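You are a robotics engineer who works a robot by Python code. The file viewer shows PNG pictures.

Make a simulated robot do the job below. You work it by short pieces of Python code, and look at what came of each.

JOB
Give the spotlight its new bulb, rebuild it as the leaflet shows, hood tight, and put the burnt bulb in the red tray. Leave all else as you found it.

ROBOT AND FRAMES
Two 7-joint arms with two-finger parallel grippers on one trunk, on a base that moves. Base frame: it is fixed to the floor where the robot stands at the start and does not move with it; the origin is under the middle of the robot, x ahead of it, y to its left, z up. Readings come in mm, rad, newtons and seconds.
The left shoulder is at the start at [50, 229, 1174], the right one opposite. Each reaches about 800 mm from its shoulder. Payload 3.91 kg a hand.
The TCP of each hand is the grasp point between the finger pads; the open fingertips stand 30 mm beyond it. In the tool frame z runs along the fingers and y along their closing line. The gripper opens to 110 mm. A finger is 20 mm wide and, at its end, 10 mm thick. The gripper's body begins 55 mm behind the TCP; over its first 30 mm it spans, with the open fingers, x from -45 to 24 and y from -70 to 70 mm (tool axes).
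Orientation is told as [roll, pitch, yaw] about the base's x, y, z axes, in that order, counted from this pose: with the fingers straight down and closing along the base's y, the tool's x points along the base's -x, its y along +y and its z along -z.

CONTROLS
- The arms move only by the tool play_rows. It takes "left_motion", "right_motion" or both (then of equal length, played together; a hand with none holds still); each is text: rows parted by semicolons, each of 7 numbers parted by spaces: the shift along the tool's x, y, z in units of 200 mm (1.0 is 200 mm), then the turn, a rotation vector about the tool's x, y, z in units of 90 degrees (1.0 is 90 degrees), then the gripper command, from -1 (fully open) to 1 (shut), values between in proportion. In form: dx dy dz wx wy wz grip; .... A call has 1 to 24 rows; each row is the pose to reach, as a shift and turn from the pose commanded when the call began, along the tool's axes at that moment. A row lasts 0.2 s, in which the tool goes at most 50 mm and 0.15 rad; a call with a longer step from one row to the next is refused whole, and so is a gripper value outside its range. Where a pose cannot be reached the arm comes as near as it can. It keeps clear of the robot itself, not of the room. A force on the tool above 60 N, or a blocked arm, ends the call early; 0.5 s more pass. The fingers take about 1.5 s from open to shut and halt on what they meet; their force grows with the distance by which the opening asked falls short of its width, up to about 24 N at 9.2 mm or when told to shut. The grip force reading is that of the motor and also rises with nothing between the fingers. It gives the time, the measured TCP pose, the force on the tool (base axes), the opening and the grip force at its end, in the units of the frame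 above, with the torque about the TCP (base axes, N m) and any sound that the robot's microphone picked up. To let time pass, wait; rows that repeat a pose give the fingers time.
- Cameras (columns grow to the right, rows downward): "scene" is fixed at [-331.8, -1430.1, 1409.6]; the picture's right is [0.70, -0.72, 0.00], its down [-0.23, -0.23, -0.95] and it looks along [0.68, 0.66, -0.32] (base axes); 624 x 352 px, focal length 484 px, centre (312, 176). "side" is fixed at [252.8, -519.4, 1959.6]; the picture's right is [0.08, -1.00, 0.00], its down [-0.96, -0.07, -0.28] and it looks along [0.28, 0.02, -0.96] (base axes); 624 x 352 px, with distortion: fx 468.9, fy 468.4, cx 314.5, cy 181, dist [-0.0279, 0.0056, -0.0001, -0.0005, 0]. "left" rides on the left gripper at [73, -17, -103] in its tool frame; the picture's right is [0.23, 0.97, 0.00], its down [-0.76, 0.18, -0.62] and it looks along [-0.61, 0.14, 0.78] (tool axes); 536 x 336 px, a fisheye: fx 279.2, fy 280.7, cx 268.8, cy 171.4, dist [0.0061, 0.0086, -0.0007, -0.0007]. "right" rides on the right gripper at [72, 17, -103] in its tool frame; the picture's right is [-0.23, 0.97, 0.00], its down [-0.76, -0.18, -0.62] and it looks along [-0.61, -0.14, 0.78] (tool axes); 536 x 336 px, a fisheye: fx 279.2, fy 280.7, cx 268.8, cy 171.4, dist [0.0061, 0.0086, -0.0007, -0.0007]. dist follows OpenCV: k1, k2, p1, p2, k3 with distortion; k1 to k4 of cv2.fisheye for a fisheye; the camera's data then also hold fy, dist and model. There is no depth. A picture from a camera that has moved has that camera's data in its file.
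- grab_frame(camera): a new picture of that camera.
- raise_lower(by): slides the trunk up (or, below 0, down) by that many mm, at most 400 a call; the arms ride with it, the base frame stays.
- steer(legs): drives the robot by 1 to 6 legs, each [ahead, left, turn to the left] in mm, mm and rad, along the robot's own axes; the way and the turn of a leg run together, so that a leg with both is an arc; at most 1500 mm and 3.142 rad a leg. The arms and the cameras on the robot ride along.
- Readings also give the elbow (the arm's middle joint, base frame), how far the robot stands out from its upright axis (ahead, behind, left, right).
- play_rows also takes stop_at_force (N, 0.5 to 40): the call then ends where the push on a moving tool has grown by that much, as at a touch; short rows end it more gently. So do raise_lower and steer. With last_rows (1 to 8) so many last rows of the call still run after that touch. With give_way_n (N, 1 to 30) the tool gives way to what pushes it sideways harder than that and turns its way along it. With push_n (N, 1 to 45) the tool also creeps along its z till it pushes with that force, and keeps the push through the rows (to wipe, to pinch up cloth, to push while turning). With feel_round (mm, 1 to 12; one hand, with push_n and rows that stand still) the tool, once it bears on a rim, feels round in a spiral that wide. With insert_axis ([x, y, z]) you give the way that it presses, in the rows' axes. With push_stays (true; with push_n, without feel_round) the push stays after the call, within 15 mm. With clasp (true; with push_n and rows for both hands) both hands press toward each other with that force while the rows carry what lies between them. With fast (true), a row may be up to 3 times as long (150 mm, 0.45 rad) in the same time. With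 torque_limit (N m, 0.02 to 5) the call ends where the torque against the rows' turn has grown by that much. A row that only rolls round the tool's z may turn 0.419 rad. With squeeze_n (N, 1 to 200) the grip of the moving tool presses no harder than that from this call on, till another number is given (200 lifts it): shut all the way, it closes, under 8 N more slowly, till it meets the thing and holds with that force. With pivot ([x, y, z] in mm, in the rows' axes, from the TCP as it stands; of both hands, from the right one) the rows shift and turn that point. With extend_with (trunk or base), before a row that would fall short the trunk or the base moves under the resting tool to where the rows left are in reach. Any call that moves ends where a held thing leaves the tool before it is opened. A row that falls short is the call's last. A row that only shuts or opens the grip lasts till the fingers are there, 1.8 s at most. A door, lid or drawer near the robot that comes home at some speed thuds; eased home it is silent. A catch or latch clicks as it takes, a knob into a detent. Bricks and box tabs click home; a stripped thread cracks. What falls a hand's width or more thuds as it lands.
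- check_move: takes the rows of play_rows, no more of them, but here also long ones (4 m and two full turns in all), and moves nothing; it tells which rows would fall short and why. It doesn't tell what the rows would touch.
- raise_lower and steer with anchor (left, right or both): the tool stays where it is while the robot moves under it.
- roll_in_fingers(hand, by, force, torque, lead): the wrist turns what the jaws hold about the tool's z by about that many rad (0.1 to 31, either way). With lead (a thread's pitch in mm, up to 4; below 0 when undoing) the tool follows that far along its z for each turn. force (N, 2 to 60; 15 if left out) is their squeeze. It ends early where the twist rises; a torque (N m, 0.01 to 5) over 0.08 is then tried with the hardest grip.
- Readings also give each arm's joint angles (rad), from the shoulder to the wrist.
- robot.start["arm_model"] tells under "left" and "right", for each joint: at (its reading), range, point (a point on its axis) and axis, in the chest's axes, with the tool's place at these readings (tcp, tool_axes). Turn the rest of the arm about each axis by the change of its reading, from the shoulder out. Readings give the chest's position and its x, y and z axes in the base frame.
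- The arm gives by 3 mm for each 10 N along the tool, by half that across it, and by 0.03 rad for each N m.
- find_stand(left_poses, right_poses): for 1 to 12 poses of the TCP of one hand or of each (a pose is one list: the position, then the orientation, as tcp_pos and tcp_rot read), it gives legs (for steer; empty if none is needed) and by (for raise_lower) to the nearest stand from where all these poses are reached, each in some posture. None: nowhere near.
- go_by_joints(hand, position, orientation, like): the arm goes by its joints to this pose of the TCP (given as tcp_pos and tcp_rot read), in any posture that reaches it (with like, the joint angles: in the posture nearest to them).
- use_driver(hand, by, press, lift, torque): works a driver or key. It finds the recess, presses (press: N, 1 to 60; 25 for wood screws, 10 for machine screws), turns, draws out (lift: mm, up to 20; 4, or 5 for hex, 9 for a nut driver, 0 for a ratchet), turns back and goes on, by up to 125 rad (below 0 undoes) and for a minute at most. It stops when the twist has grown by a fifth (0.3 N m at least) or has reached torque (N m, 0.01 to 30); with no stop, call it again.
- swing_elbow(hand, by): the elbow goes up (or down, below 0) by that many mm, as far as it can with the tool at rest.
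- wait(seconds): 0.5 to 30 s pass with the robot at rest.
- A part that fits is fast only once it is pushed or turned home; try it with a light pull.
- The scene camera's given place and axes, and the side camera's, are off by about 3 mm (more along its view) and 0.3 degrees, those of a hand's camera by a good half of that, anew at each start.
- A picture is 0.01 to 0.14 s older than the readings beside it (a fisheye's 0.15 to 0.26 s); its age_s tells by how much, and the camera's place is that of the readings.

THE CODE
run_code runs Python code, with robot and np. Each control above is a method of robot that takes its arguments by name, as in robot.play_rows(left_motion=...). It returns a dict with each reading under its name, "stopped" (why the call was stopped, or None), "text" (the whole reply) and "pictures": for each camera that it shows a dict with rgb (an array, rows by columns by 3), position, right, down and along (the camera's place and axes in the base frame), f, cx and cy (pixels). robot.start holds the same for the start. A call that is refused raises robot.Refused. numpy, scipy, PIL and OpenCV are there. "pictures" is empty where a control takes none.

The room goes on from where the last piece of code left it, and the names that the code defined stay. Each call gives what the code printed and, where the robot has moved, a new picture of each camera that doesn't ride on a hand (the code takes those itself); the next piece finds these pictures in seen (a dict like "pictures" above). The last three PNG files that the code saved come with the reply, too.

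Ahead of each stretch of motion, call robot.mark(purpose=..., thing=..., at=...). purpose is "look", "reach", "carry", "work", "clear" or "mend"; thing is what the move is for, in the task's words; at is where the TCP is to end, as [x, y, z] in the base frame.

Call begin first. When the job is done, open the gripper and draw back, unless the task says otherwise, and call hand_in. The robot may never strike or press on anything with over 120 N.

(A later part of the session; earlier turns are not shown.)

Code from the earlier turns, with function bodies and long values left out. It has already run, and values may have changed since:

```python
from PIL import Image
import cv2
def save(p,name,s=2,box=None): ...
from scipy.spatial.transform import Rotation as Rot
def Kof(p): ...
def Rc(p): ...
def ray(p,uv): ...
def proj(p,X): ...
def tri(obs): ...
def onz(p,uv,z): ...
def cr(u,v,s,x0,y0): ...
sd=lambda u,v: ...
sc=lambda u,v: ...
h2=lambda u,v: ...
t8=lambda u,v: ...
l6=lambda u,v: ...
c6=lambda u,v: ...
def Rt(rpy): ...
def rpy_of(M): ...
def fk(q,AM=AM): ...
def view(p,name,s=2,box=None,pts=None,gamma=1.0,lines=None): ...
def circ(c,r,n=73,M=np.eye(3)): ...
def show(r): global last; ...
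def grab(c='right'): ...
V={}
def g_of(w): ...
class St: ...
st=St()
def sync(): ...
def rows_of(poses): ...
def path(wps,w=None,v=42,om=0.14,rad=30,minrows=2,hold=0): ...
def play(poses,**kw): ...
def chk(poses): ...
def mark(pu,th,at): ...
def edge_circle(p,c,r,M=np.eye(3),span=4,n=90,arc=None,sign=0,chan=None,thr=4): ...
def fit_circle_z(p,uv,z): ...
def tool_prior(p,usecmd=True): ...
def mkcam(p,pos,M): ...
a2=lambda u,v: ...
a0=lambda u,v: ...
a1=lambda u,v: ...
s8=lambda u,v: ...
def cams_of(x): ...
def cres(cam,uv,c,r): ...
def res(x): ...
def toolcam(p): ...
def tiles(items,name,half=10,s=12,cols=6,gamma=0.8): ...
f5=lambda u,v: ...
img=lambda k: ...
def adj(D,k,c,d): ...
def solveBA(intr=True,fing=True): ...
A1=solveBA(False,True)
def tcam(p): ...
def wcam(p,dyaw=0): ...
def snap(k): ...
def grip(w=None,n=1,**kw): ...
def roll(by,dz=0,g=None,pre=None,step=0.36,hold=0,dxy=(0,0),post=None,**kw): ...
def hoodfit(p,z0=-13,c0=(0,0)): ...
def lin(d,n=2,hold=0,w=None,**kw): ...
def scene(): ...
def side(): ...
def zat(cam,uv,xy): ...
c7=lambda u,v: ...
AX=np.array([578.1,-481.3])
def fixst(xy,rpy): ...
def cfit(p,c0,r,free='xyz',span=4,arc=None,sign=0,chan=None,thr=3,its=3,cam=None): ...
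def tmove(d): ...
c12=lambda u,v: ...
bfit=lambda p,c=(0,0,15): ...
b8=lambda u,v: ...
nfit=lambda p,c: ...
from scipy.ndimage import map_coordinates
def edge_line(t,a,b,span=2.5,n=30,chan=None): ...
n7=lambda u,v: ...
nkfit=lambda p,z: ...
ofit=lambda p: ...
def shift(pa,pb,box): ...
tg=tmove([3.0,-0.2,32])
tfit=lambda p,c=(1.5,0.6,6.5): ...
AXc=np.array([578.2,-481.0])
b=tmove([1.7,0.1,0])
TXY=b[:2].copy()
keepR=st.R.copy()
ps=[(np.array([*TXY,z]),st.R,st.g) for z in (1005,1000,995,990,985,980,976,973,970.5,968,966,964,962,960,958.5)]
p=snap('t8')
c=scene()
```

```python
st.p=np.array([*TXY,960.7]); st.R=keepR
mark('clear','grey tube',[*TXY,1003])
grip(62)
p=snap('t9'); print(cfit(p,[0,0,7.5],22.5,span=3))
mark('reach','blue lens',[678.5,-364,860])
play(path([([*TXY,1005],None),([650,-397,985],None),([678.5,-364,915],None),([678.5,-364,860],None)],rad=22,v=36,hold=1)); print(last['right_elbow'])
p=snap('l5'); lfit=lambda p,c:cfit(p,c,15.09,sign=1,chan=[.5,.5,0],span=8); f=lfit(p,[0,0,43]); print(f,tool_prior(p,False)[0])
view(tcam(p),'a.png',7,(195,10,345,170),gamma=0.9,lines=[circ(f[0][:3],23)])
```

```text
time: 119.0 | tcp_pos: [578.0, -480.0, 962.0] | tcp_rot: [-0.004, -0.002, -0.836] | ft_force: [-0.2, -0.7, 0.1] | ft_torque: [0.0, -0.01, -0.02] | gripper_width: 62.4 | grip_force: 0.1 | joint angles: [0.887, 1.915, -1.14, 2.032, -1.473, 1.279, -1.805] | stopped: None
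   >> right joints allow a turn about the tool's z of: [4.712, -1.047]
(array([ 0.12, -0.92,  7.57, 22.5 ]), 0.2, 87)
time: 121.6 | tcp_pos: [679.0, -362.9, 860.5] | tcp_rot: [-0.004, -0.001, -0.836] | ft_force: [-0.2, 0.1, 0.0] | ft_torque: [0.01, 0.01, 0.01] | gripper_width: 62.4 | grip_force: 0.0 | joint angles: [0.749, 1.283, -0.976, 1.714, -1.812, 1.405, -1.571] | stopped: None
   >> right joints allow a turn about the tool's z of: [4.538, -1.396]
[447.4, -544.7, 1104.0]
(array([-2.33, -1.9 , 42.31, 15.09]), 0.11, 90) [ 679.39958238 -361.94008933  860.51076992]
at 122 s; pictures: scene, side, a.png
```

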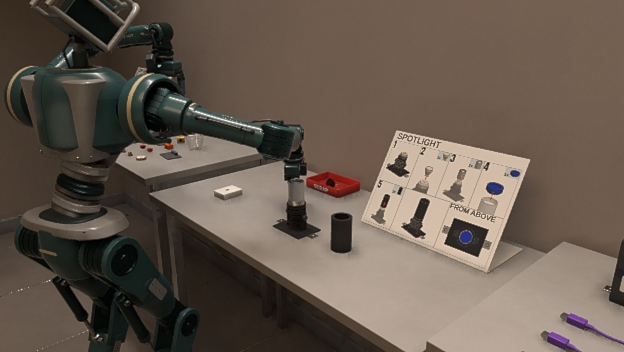

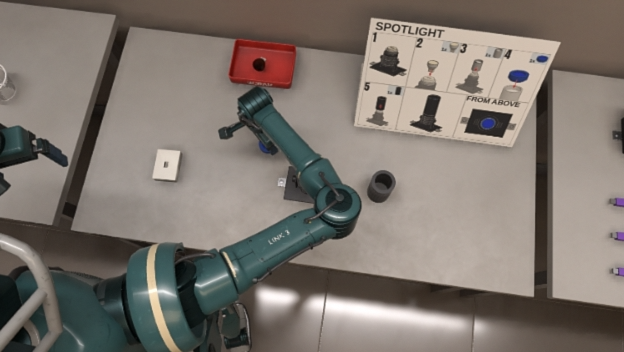

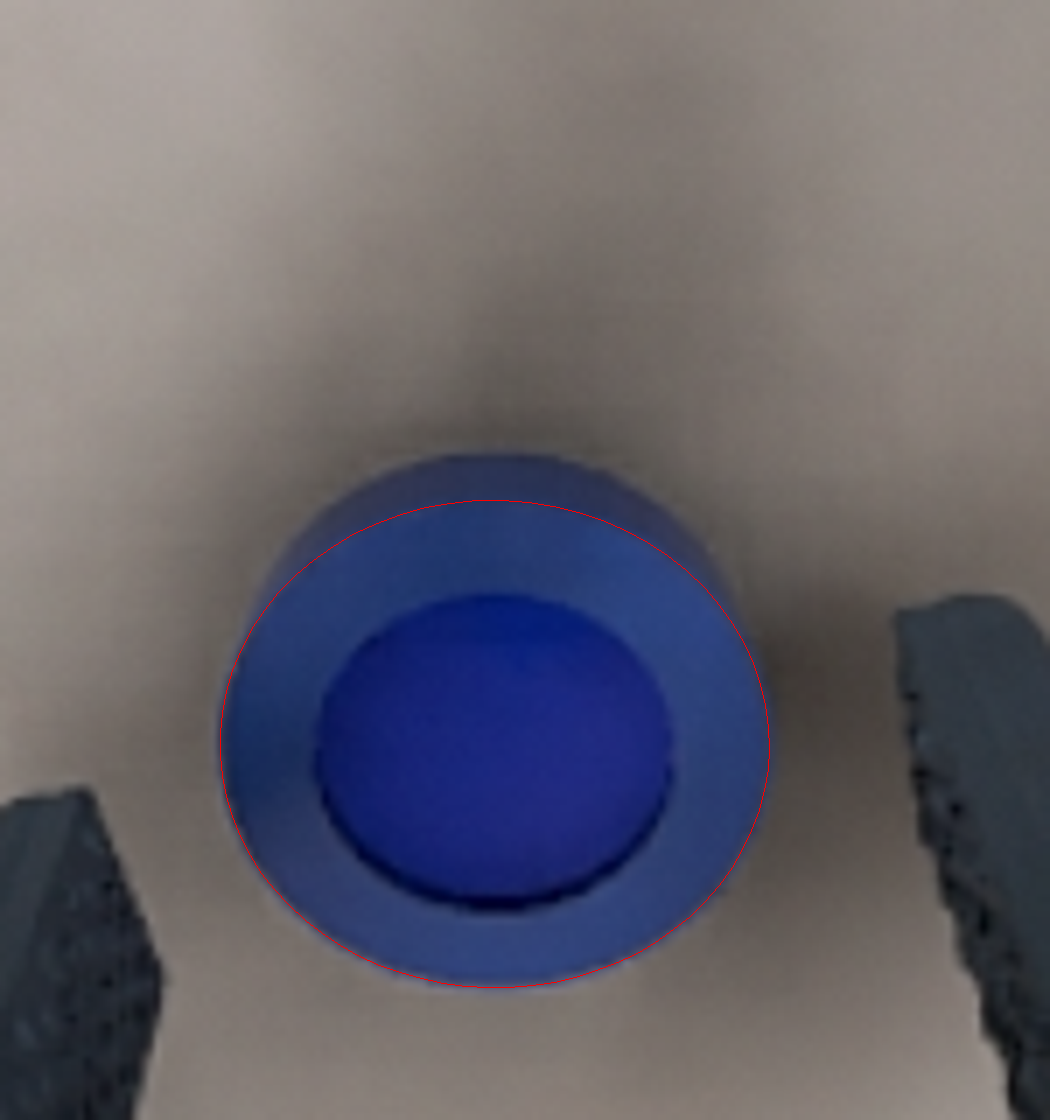

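```python
tg=tmove([-2.0,-1.9,20.8])
mark('reach','blue lens',tg)
play(path([(tg,None)],w=57,v=12))
grip(squeeze_n=14)
p=snap('l6'); print(lfit(p,[0,0,21.5]))
AXc=np.array([577.2,-481.3])
mark('carry','blue lens',[*AXc,986])
play(path([([*tg[:2],950],None),([640,-408,1018],None),([*AXc,1018],None),([*AXc,1003],None)],rad=40,v=38,hold=2))
p=snap('l7'); print(lfit(p,[0,0,21.5]),nkfit(p,107),tool_prior(p,False)[0])
view(p,'a.png',7,(195,10,345,185),gamma=0.8); view(V['l3'],'c.png',7,(195,10,345,185),gamma=0.8)
c=scene(); view(c,'b.png',12,(268,140,325,215),gamma=0.7)
```

```text
time: 122.5 | tcp_pos: [677.7, -365.1, 838.9] | tcp_rot: [-0.005, -0.001, -0.836] | ft_force: [-0.8, 0.4, -0.2] | ft_torque: [0.03, 0.01, -0.02] | gripper_width: 57.1 | grip_force: 0.1 | joint angles: [0.717, 1.265, -0.993, 1.681, -1.831, 1.356, -1.585] | stopped: None
   >> right joints allow a turn about the tool's z of: [4.538, -1.396]
time: 123.5 | tcp_pos: [677.8, -365.3, 839.0] | tcp_rot: [-0.005, -0.001, -0.836] | ft_force: [0.7, 0.3, 0.7] | ft_torque: [0.0, -0.01, 0.02] | gripper_width: 44.7 | grip_force: 13.2 | joint angles: [0.717, 1.267, -0.993, 1.682, -1.831, 1.356, -1.585] | stopped: None
   >> right joints allow a turn about the tool's z of: [4.538, -1.396]
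(array([ 0.19, -0.07, 21.63, 15.09]), 0.21, 90)
time: 126.0 | tcp_pos: [577.0, -482.2, 1002.8] | tcp_rot: [-0.005, -0.001, -0.836] | ft_force: [-0.7, 0.8, -0.1] | ft_torque: [0.07, -0.01, -0.04] | gripper_width: 44.7 | grip_force: 13.5 | joint angles: [0.923, 1.951, -1.044, 2.026, -1.403, 1.4, -1.834] | stopped: None
   >> right joints allow a turn about the tool's z of: [4.887, -1.047]
(array([ 0.25, -0.04, 21.5 , 15.09]), 0.12, 90) (array([  1.43,   1.91, 101.35,  24.  ]), 0.48, 45) [ 577.5008995  -482.39559559 1002.25033671]
at 126 s; pictures: scene, side, a.png, c.png, b.png
```

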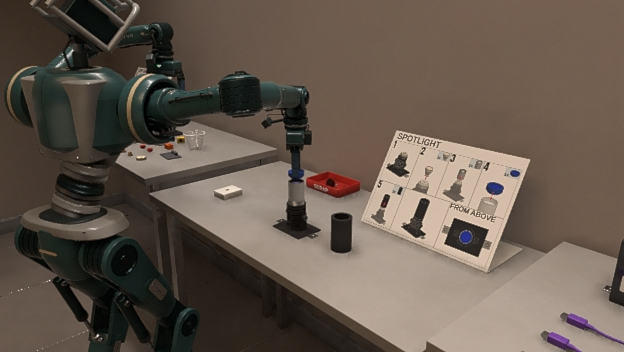

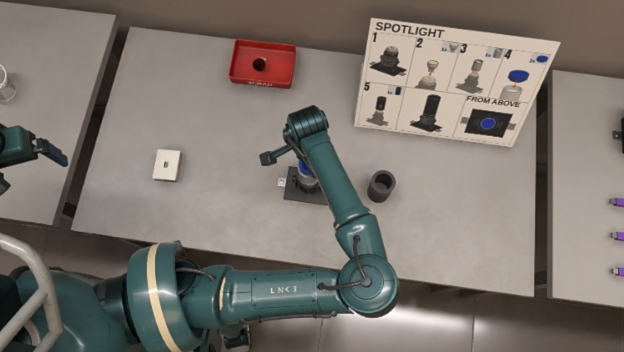

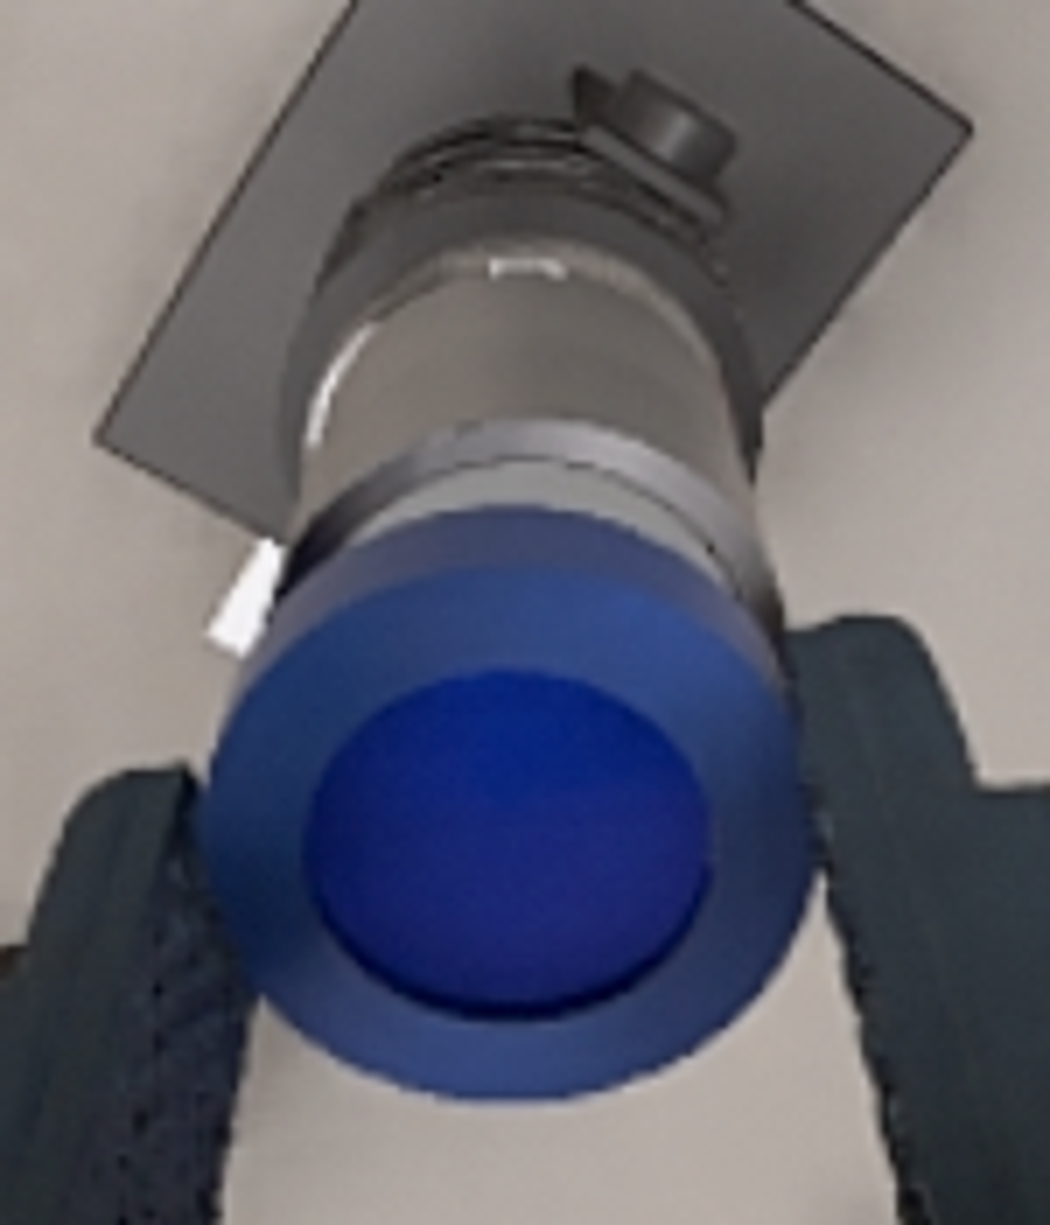

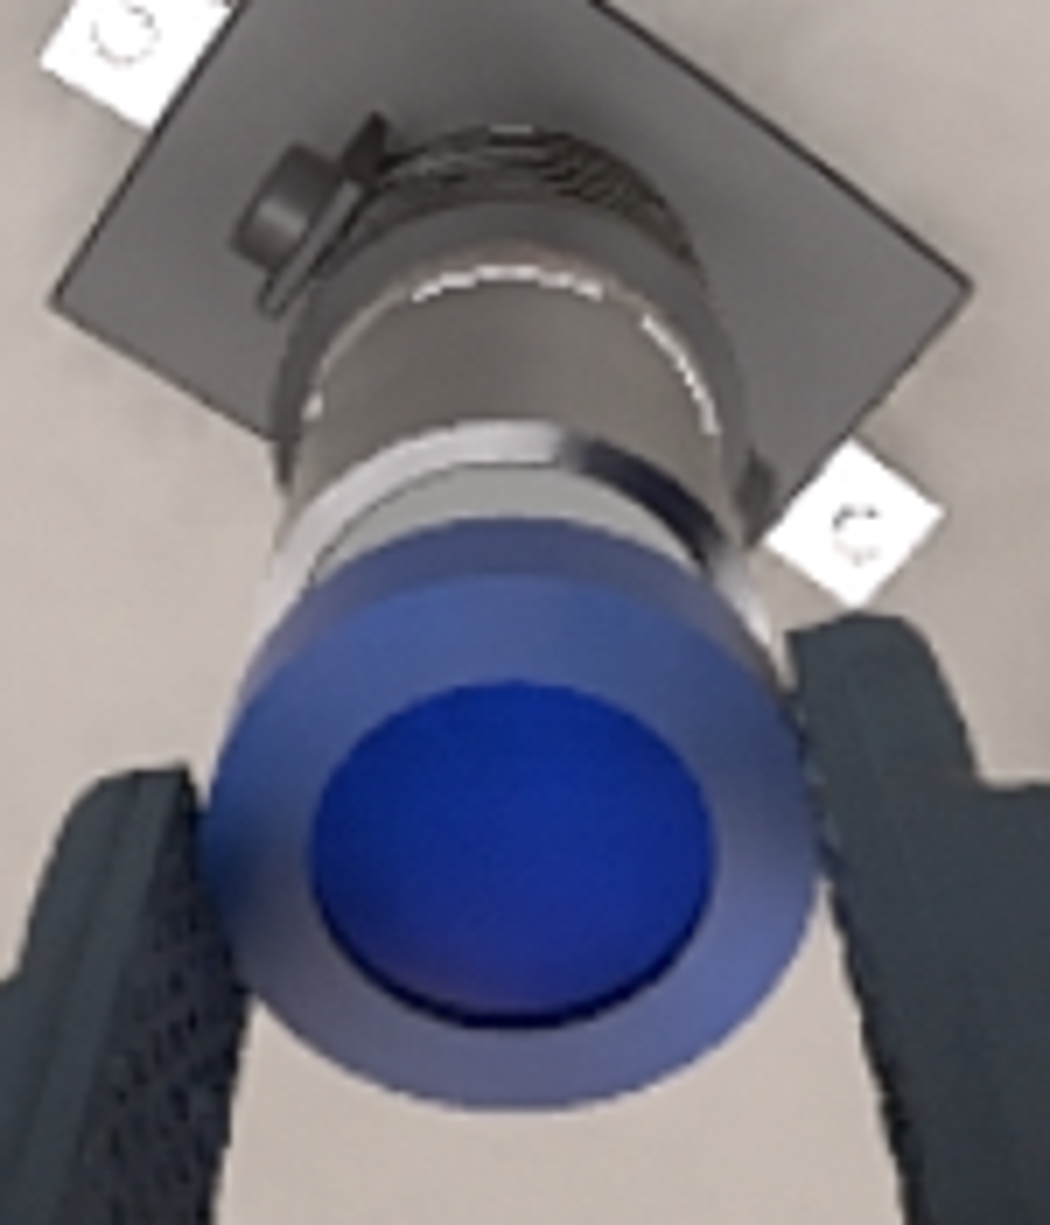

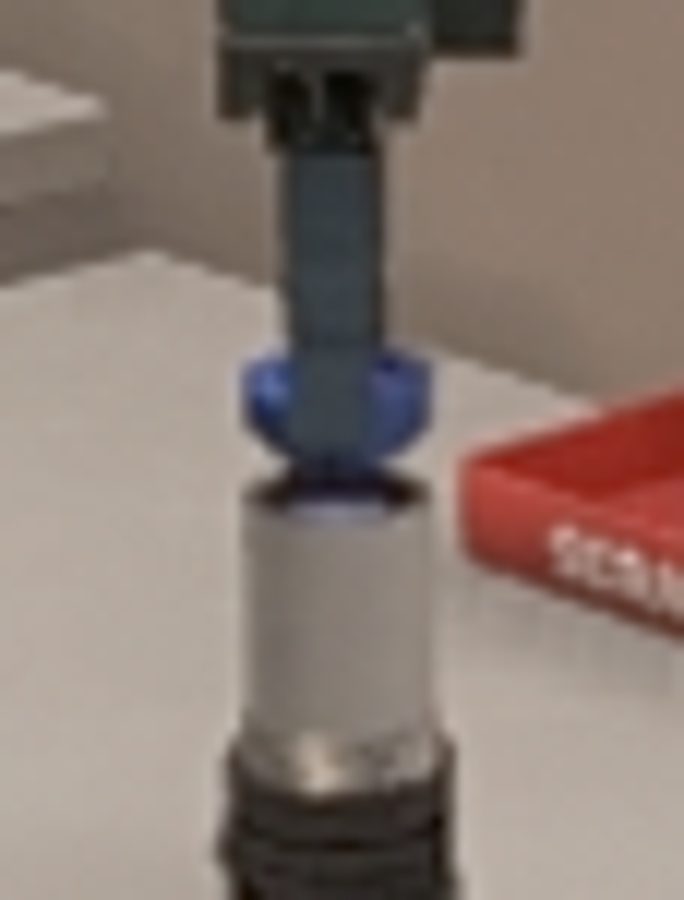

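```python
for z in (49,50,51):
    print(cfit(p,[1,1.5,z],22.5,free='xy',arc=lambda n:n[1]<-0.3,span=2.5),cfit(p,[1,1.5,z],19.1,free='xy',arc=lambda n:n[1]<-0.55,span=2.5))
print('l3',cfit(V['l3'],[-1,0,57.5],22.5,free='xy',arc=lambda n:n[1]<-0.3,span=2.5))
print('lens lower edge',cfit(p,[0,0,33.4],23,free='xy',arc=lambda n:n[1]<-0.5,span=2.5,chan=[1,0,-1]),cfit(V['l3'],[-1,0,33.5],23,free='xy',arc=lambda n:n[1]<-0.5,span=2.5,chan=[1,0,-1]))
```

```text
(array([ 1.82,  2.03, 49.  , 22.5 ]), 0.2, 34) (array([ 1.61,  1.66, 49.  , 19.1 ]), 0.37, 28)
(array([ 1.54,  1.96, 50.  , 22.5 ]), 0.18, 34) (array([ 1.29,  1.59, 50.  , 19.1 ]), 0.36, 28)
(array([ 1.24,  1.91, 51.  , 22.5 ]), 0.26, 34) (array([ 0.97,  1.51, 51.  , 19.1 ]), 0.38, 28)
l3 (array([-0.53, -0.38, 57.5 , 22.5 ]), 0.17, 33)
lens lower edge (array([ 0.16,  0.07, 33.4 , 23.  ]), 0.18, 28) (array([-0.76, -0.04, 33.5 , 23.  ]), 0.11, 28)
at 126 s; pictures: none, as the robot has not moved
```

```python
b=tmove([1.1,1.7,0]); LXY=b[:2].copy(); keepR=st.R.copy(); print(LXY)
ps=[(np.array([*LXY,z]),st.R,st.g) for z in (1000,996.5,994,992,990,988,986,984.5,983,982)]
r=play(ps,stop_at_force=3)
p=snap('l8'); print(tool_prior(p,False)[0],lfit(p,[0,0,21.5]))
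view(p,'a.png',7,(195,10,345,185),gamma=0.8)
c=scene(); view(c,'b.png',12,(268,150,325,215),gamma=0.7)
```

```text
[ 577.71799472 -479.34253187]
time: 128.5 | tcp_pos: [577.4, -480.8, 984.3] | tcp_rot: [-0.005, -0.001, -0.836] | ft_force: [-0.1, -0.3, 0.8] | ft_torque: [0.01, 0.01, 0.0] | gripper_width: 44.7 | grip_force: 13.3 | joint angles: [0.901, 1.936, -1.079, 2.033, -1.433, 1.347, -1.817] | stopped: stopped in row 10 (right hand): the force on the tool changed by as much as was asked; the commanded pose now lies on the row's line, as far along as the tool got
   >> right joints allow a turn about the tool's z of: [4.887, -1.047]
   >> stopped in row 10 (right hand): the force on the tool changed by as much as was asked; the commanded pose now lies on the row's line, as far along as the tool got
[ 577.91409097 -480.07614713  984.05694441] (array([ 0.26, -0.04, 21.48, 15.09]), 0.13, 90)
at 129 s; pictures: scene, side, a.png, b.png
```

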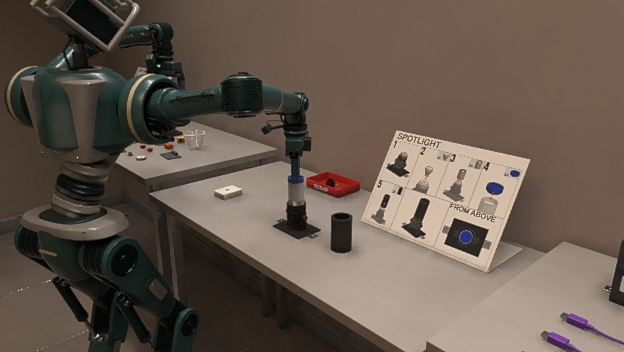

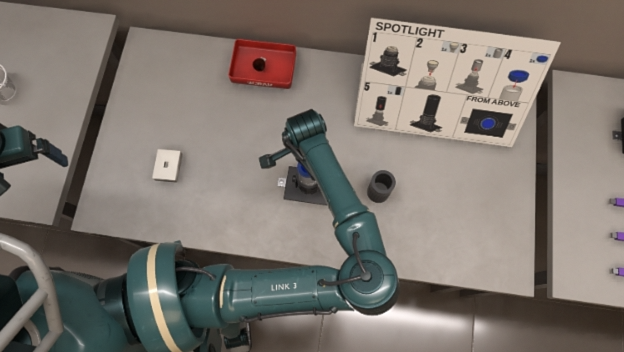

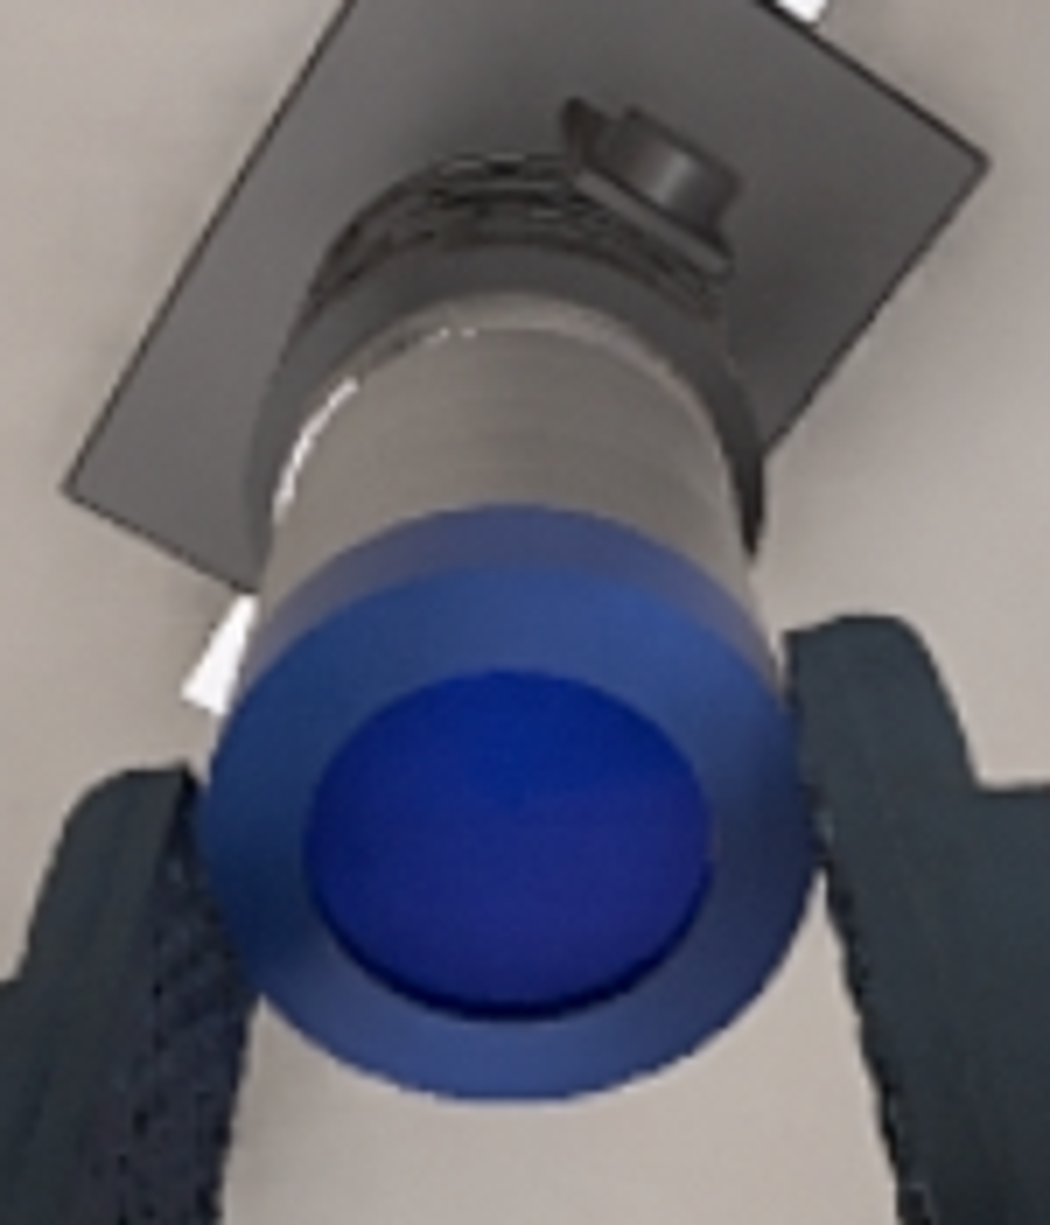

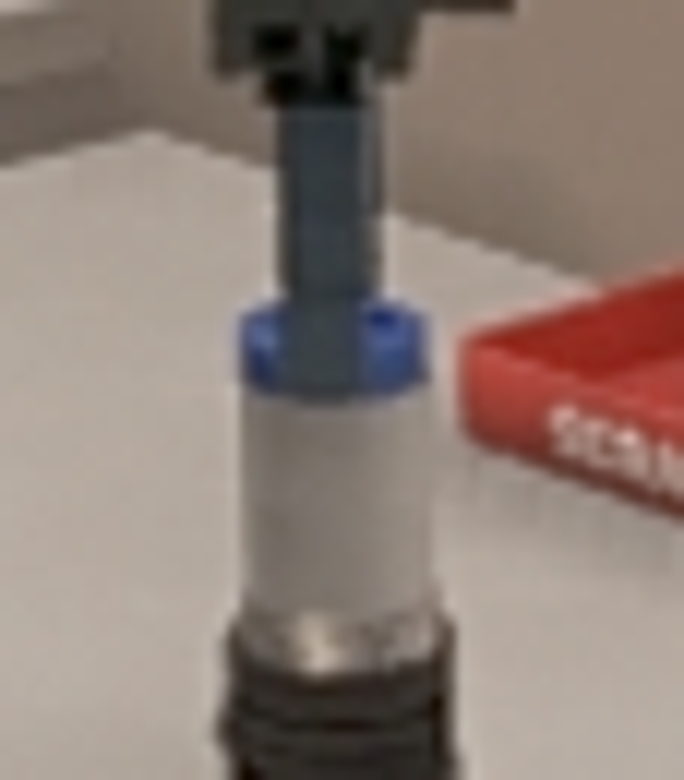

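```python
st.p=np.array([577.7,-480.2,984.4]); st.R=keepR
mark('clear','blue lens',[577.7,-480.2,1015])
grip(76)
p=snap('l9'); print(lfit(p,[0,0,21.5]))
mark('reach','spotlight hood',[574.7,-659.3,935])
ps=path([([577.7,-480.2,1018],None),([575.5,-620,1000],[0,0,-0.7]),([574.7,-659.3,965],[0,0,-0.65]),([574.7,-659.3,935],None)],rad=18,v=36,hold=1)
play(ps); print(last['right_elbow'])
p=snap('g0'); f=cfit(p,[0,0,39.5],20.5,sign=1,span=7,chan=[.5,.5,0]); print(f,cfit(p,f[0][:3],28.5,sign=1,arc=lambda n:n[1]>-0.2),tool_prior(p,False)[0])
view(tcam(p),'a.png',6,(185,0,355,180),gamma=0.7,lines=[circ(f[0][:3],28.5)])
c=scene(); 
im=np.concatenate([c['rgb'][165:225,276:316],V['C_lens']['rgb'][165:225,276:316]],1); Image.fromarray(im).resize((80*12,60*12),Image.BICUBIC).save('b.png')
print(shift(V['C_lens'],c,(283,170,305,190)))
```

```text
time: 129.3 | tcp_pos: [577.4, -480.8, 984.2] | tcp_rot: [-0.005, -0.001, -0.836] | ft_force: [-0.5, 0.2, -0.3] | ft_torque: [0.01, 0.0, -0.04] | gripper_width: 75.9 | grip_force: 0.1 | joint angles: [0.901, 1.936, -1.08, 2.033, -1.433, 1.347, -1.817] | stopped: None
   >> right joints allow a turn about the tool's z of: [4.887, -1.047]
(array([ 0.19, -0.08, 21.41, 15.09]), 0.12, 90)
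time: 131.6 | tcp_pos: [576.3, -659.7, 934.8] | tcp_rot: [-0.002, 0.002, -0.655] | ft_force: [-0.7, -0.5, 0.4] | ft_torque: [-0.01, 0.0, -0.02] | gripper_width: 75.9 | grip_force: 0.0 | joint angles: [0.953, 1.948, -1.403, 1.494, -1.307, 1.187, -2.625] | stopped: None
   >> right joints allow a turn about the tool's z of: [6.283, -0.349]
[301.3, -601.4, 1230.8]
(array([ 1.27, -0.46, 38.72, 20.5 ]), 0.21, 86) (array([ 1.16, -0.5 , 39.18, 28.5 ]), 0.13, 53) [ 576.42231538 -659.09128691  933.71641582]
(array([-0.29, -0.13], dtype=float32), 0.933)
at 132 s; pictures: scene, side, a.png, b.png
```

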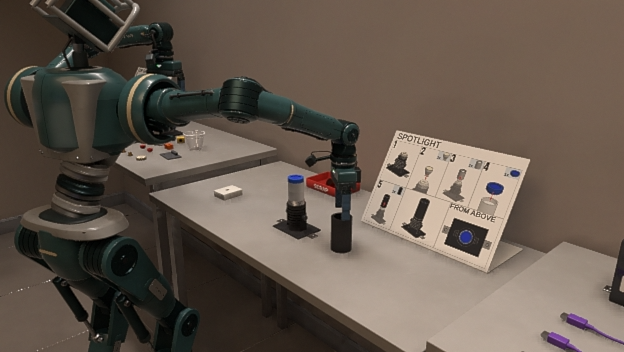

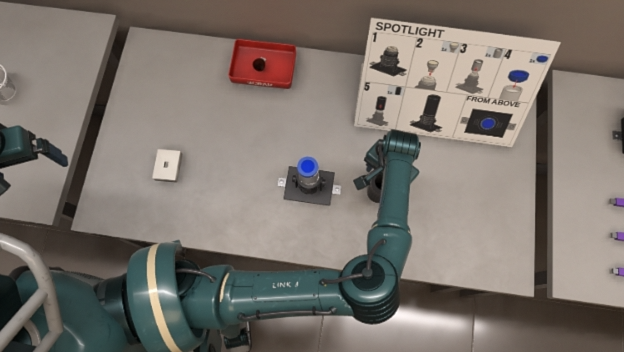

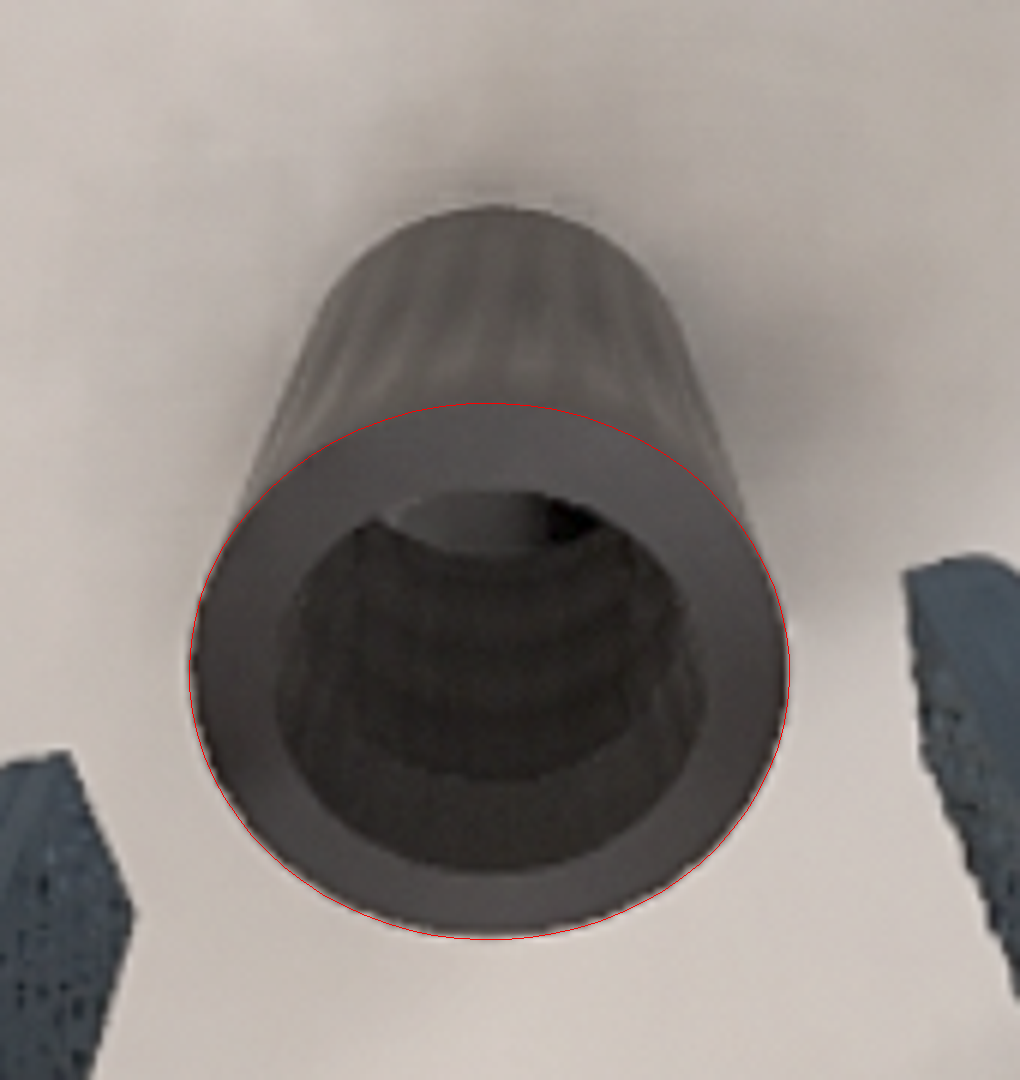

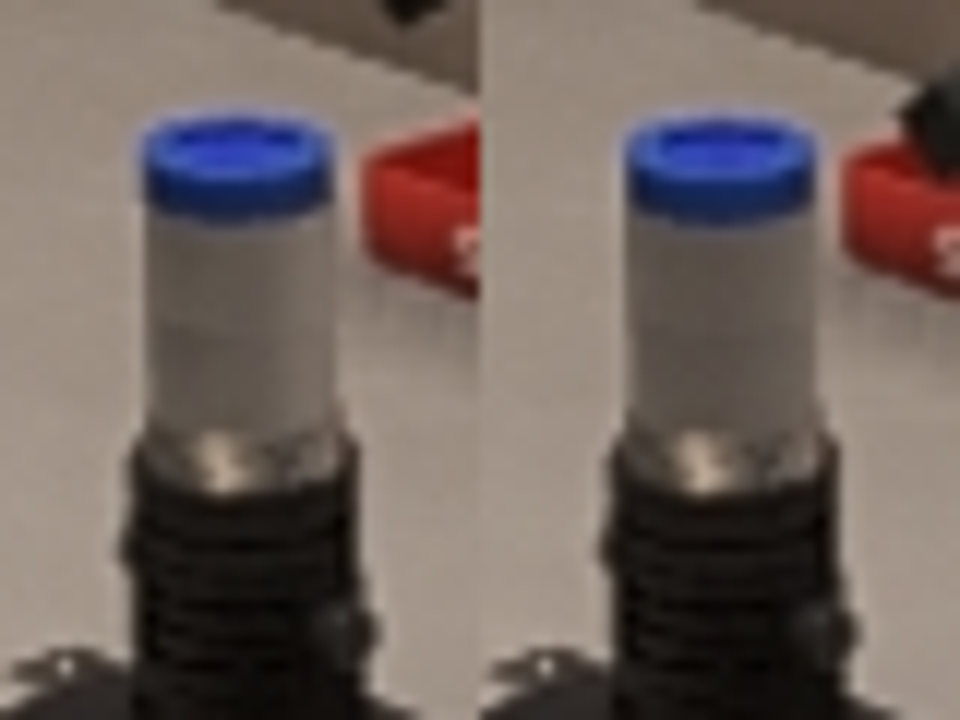

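```python
tg=tmove([1.4,-0.5,52])
mark('reach','spotlight hood',tg)
play(path([(tg,None)],w=70,v=20))
grip(squeeze_n=200)
p=snap('g1'); print(hoodfit(p))
hb=lambda p,z=83:cfit(p,[0,0,z],28.5,free='xy',arc=lambda n:n[1]<-0.45,sign=1,span=4)
print('bottom now',hb(p),'before',hb(V['h15']),hb(V['h14']))
AXc=np.array([577.0,-480.6])
mark('carry','spotlight hood',[*AXc,976])
ps=path([([*tg[:2],1000],None),([576,-590,1075],[0,0,-0.42]),([*AXc,1075],[0,0,-0.05]),([*AXc,1058],None)],rad=45,v=38,hold=2)
play(ps)
p=snap('g2'); print(hoodfit(p),hb(p),tool_prior(p,False)[0])
view(p,'a.png',10,(215,15,325,85),gamma=0.8); view(V['h14'],'c.png',10,(215,15,325,85),gamma=0.8)
c=scene(); view(c,'b.png',12,(268,135,325,215),gamma=0.7)
```

```text
time: 133.0 | tcp_pos: [574.0, -658.6, 882.7] | tcp_rot: [-0.002, 0.002, -0.645] | ft_force: [0.9, -0.4, -0.1] | ft_torque: [-0.01, -0.01, -0.02] | gripper_width: 69.7 | grip_force: 0.0 | joint angles: [0.925, 1.883, -1.518, 1.459, -1.29, 1.044, -2.642] | stopped: None
   >> right joints allow a turn about the tool's z of: [5.76, -0.349]
time: 134.0 | tcp_pos: [573.3, -659.0, 883.2] | tcp_rot: [-0.004, 0.002, -0.649] | ft_force: [-0.1, 0.8, -0.3] | ft_torque: [0.0, -0.02, -0.01] | gripper_width: 57.4 | grip_force: 24.3 | joint angles: [0.925, 1.885, -1.518, 1.464, -1.288, 1.04, -2.635] | stopped: None
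   >> right joints allow a turn about the tool's z of: [5.76, -0.349]
(array([  0.4 ,   0.06, -11.73]), 0.28, 60)
bottom now (array([-0.25,  0.13, 83.  , 28.5 ]), 0.1, 31) before (array([ 0.85,  0.  , 83.  , 28.5 ]), 0.09, 31) (array([ 0.97,  0.11, 83.  , 28.5 ]), 0.39, 27)
time: 136.7 | tcp_pos: [575.5, -480.8, 1057.9] | tcp_rot: [0.005, 0.0, -0.048] | ft_force: [-0.9, 0.5, -1.2] | ft_torque: [-0.03, 0.02, -0.01] | gripper_width: 57.3 | grip_force: 23.6 | joint angles: [0.962, 1.96, -0.89, 2.0, -1.323, 1.574, -2.627] | stopped: None
   >> right joints allow a turn about the tool's z of: [6.109, -0.349]
(array([  0.27,   0.01, -11.51]), 0.22, 62) (array([-0.28,  0.18, 83.  , 28.5 ]), 0.11, 23) [ 576.45321119 -479.89505255 1057.19383212]
at 137 s; pictures: scene, side, a.png, c.png, b.png
```

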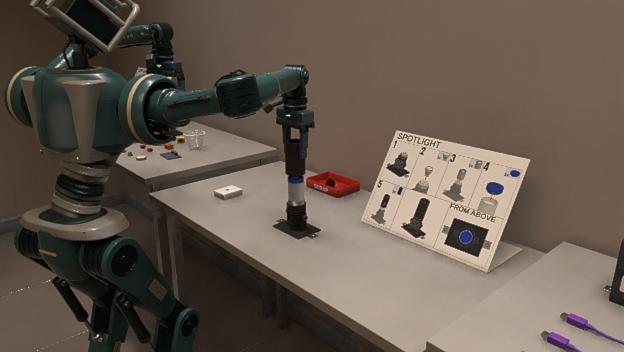

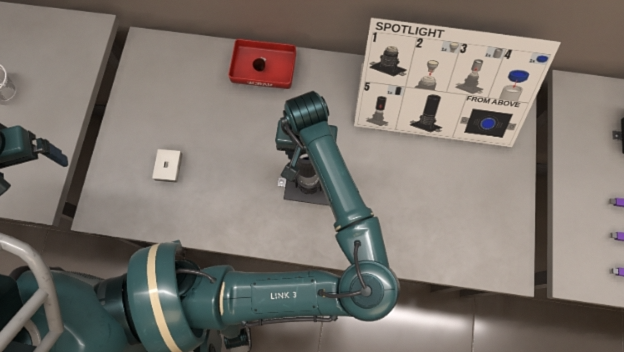

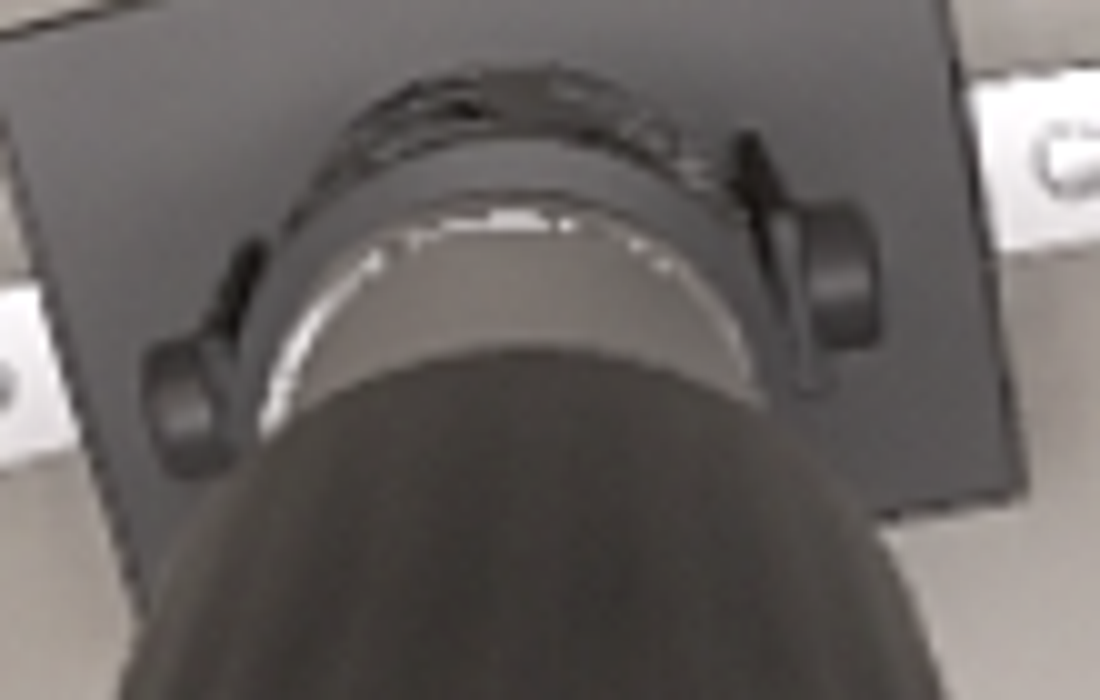

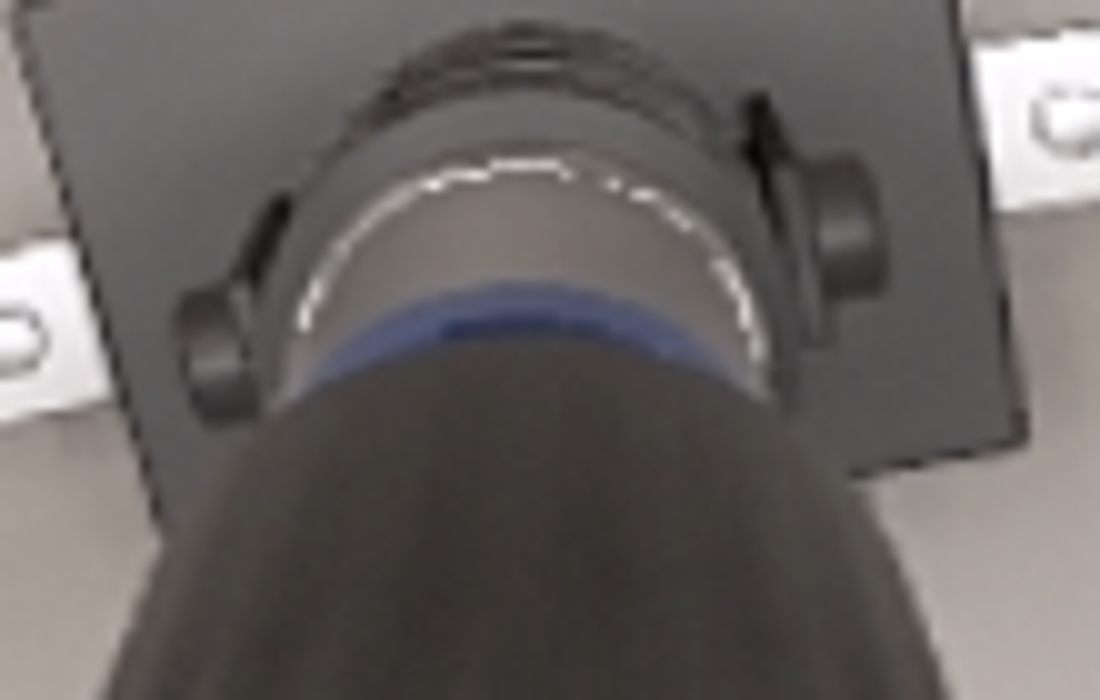

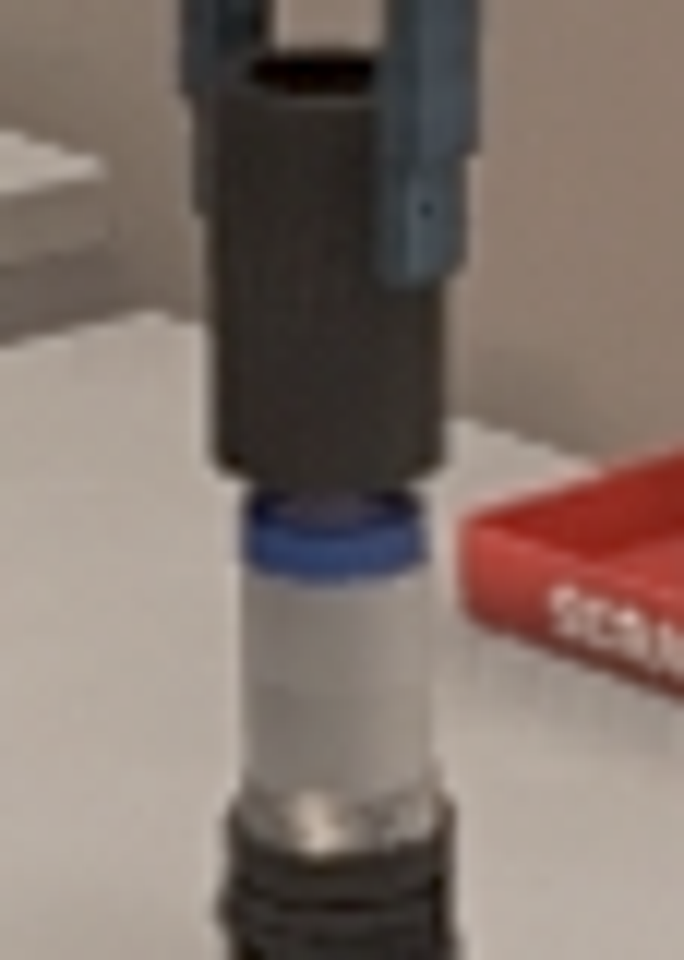

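```python
def shoulder(k,ztcp):
    return cfit(V[k],[0,0,ztcp-884],28.5,free='xy',arc=lambda n:n[1]<-0.6,sign=-1,span=5,thr=2)
def screws(k,ztcp):
    t=tcam(V[k]); w=wcam(V[k]); out=[]
    for s in ('scrL','scrR'):
        u=proj(w,A1[4][s]); u0=np.round(u).astype(int); g=V[k]['rgb'][u0[1]-16:u0[1]+17,u0[0]-16:u0[0]+17].astype(float).mean(2)
        m=(g>225).astype(np.uint8); m=cv2.morphologyEx(m,cv2.MORPH_CLOSE,np.ones((3,3),np.uint8)); h=cv2.convexHull(cv2.findNonZero(m)); M=cv2.moments(h)
        out.append(onz(t,np.array([M['m10'],M['m01']])/M['m00']+u0-16,ztcp-801))
    return ((out[0]+out[1])/2).round(2),np.linalg.norm(out[0]-out[1]).round(1)
for k,z in (('h10',973.6),('h13',978),('h14',1071),('g2',1057.4)):
    print(k,shoulder(k,z),screws(k,z),hb(V[k])[0],hoodfit(V[k])[0])
def centre_x(cam,row,x0=280,x1=314):
    g=cam['rgb'][row,x0:x1].astype(float)@[.5,.5,0]; xs=np.arange(0,len(g)-1,.05); v=map_coordinates(g,[xs],order=3); d=v[20:]-v[:-20]
    a=xs[d[:len(d)//2].argmin()+10]+x0; b=xs[len(d)//2+d[len(d)//2:].argmax()+10]+x0
    X=zat(cam,((a+b)/2,row),AX); return round((a+b)/2,2),round(b-a,1),X, round(float((X[:2]-AX)@[0.72,-0.69]),2)
for row in (160,165,169,172,179,180): print(row,centre_x(c,row,280,307 if row>175 else 312))
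```

```text
h10 (array([ 1.83,  1.81, 89.6 , 28.5 ]), 0.23, 23) (array([  5.3,  -0.3, 172.6]), np.float64(142.8)) [ 1.3   2.35 83.   28.5 ] [  0.46  -0.   -12.69]
h13 (array([-1.04,  1.62, 94.  , 28.5 ]), 0.7, 17) (array([  6.1 ,  -0.85, 177.  ]), np.float64(141.4)) [ 2.98  0.89 83.   28.5 ] [  1.31   0.03 -12.69]
h14 (array([ -2.07,   5.46, 187.  ,  28.5 ]), 0.78, 19) (array([  1.8,   0.1, 270. ]), np.float64(142.0)) [ 0.97  0.11 83.   28.5 ] [  1.4    0.08 -12.83]
g2 (array([ -0.9 ,  -1.53, 173.4 ,  28.5 ]), 0.18, 23) (array([  0.  ,  -2.85, 256.4 ]), np.float64(141.8)) [-0.28  0.18 83.   28.5 ] [  0.27   0.01 -11.51]
160 (np.float64(294.73), np.float64(19.8), array([ 577.2, -480.5, 1010.8]), -1.2)
165 (np.float64(294.75), np.float64(19.7), array([ 577.2, -480.4,  996. ]), -1.27)
169 (np.float64(294.73), np.float64(19.8), array([ 577. , -480.3,  984. ]), -1.48)
172 (np.float64(294.77), np.float64(19.8), array([ 577.1, -480.3,  975. ]), -1.41)
179 (np.float64(295.42), np.float64(15.9), array([ 578.2, -481.4,  953.8]), 0.14)
180 (np.float64(295.45), np.float64(15.9), array([ 578.3, -481.5,  950.7]), 0.28)
at 137 s; pictures: none, as the robot has not moved
```

```python
HXY=st.p[:2]+[0.9,-1.0]; keepR=Rot.from_rotvec([-0.003,0,0]).as_matrix()@st.R; print(HXY)
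ps=[(np.array([*HXY,z]),keepR,st.g) for z in (1055,1051,1048,1045,1041,1035,1028,1021,1014,1007,1000,994,989,985,982,980,978,976,974,972.5)]
r=play(ps,stop_at_force=4)
p=snap('g3'); print(hoodfit(p),tool_prior(p,False)[0])
view(p,'a.png',2,gamma=0.7)
c=scene(); view(c,'b.png',12,(268,150,325,225),gamma=0.7)
```

```text
[ 577.9 -481.6]
time: 141.6 | tcp_pos: [577.4, -481.8, 976.2] | tcp_rot: [0.0, 0.001, -0.051] | ft_force: [-0.2, -0.9, 1.1] | ft_torque: [0.03, 0.02, -0.05] | gripper_width: 57.3 | grip_force: 23.8 | joint angles: [0.885, 1.937, -1.093, 2.03, -1.436, 1.318, -2.611] | stopped: stopped in row 20 (right hand): the force on the tool changed by as much as was asked; the commanded pose now lies on the row's line, as far along as the tool got
   >> right joints allow a turn about the tool's z of: [5.585, -0.349]
   >> stopped in row 20 (right hand): the force on the tool changed by as much as was asked; the commanded pose now lies on the row's line, as far along as the tool got
(array([  0.33,   0.06, -11.54]), 0.2, 63) [ 577.90084639 -481.22677334  975.73735169]
at 142 s; pictures: scene, side, a.png, b.png
```

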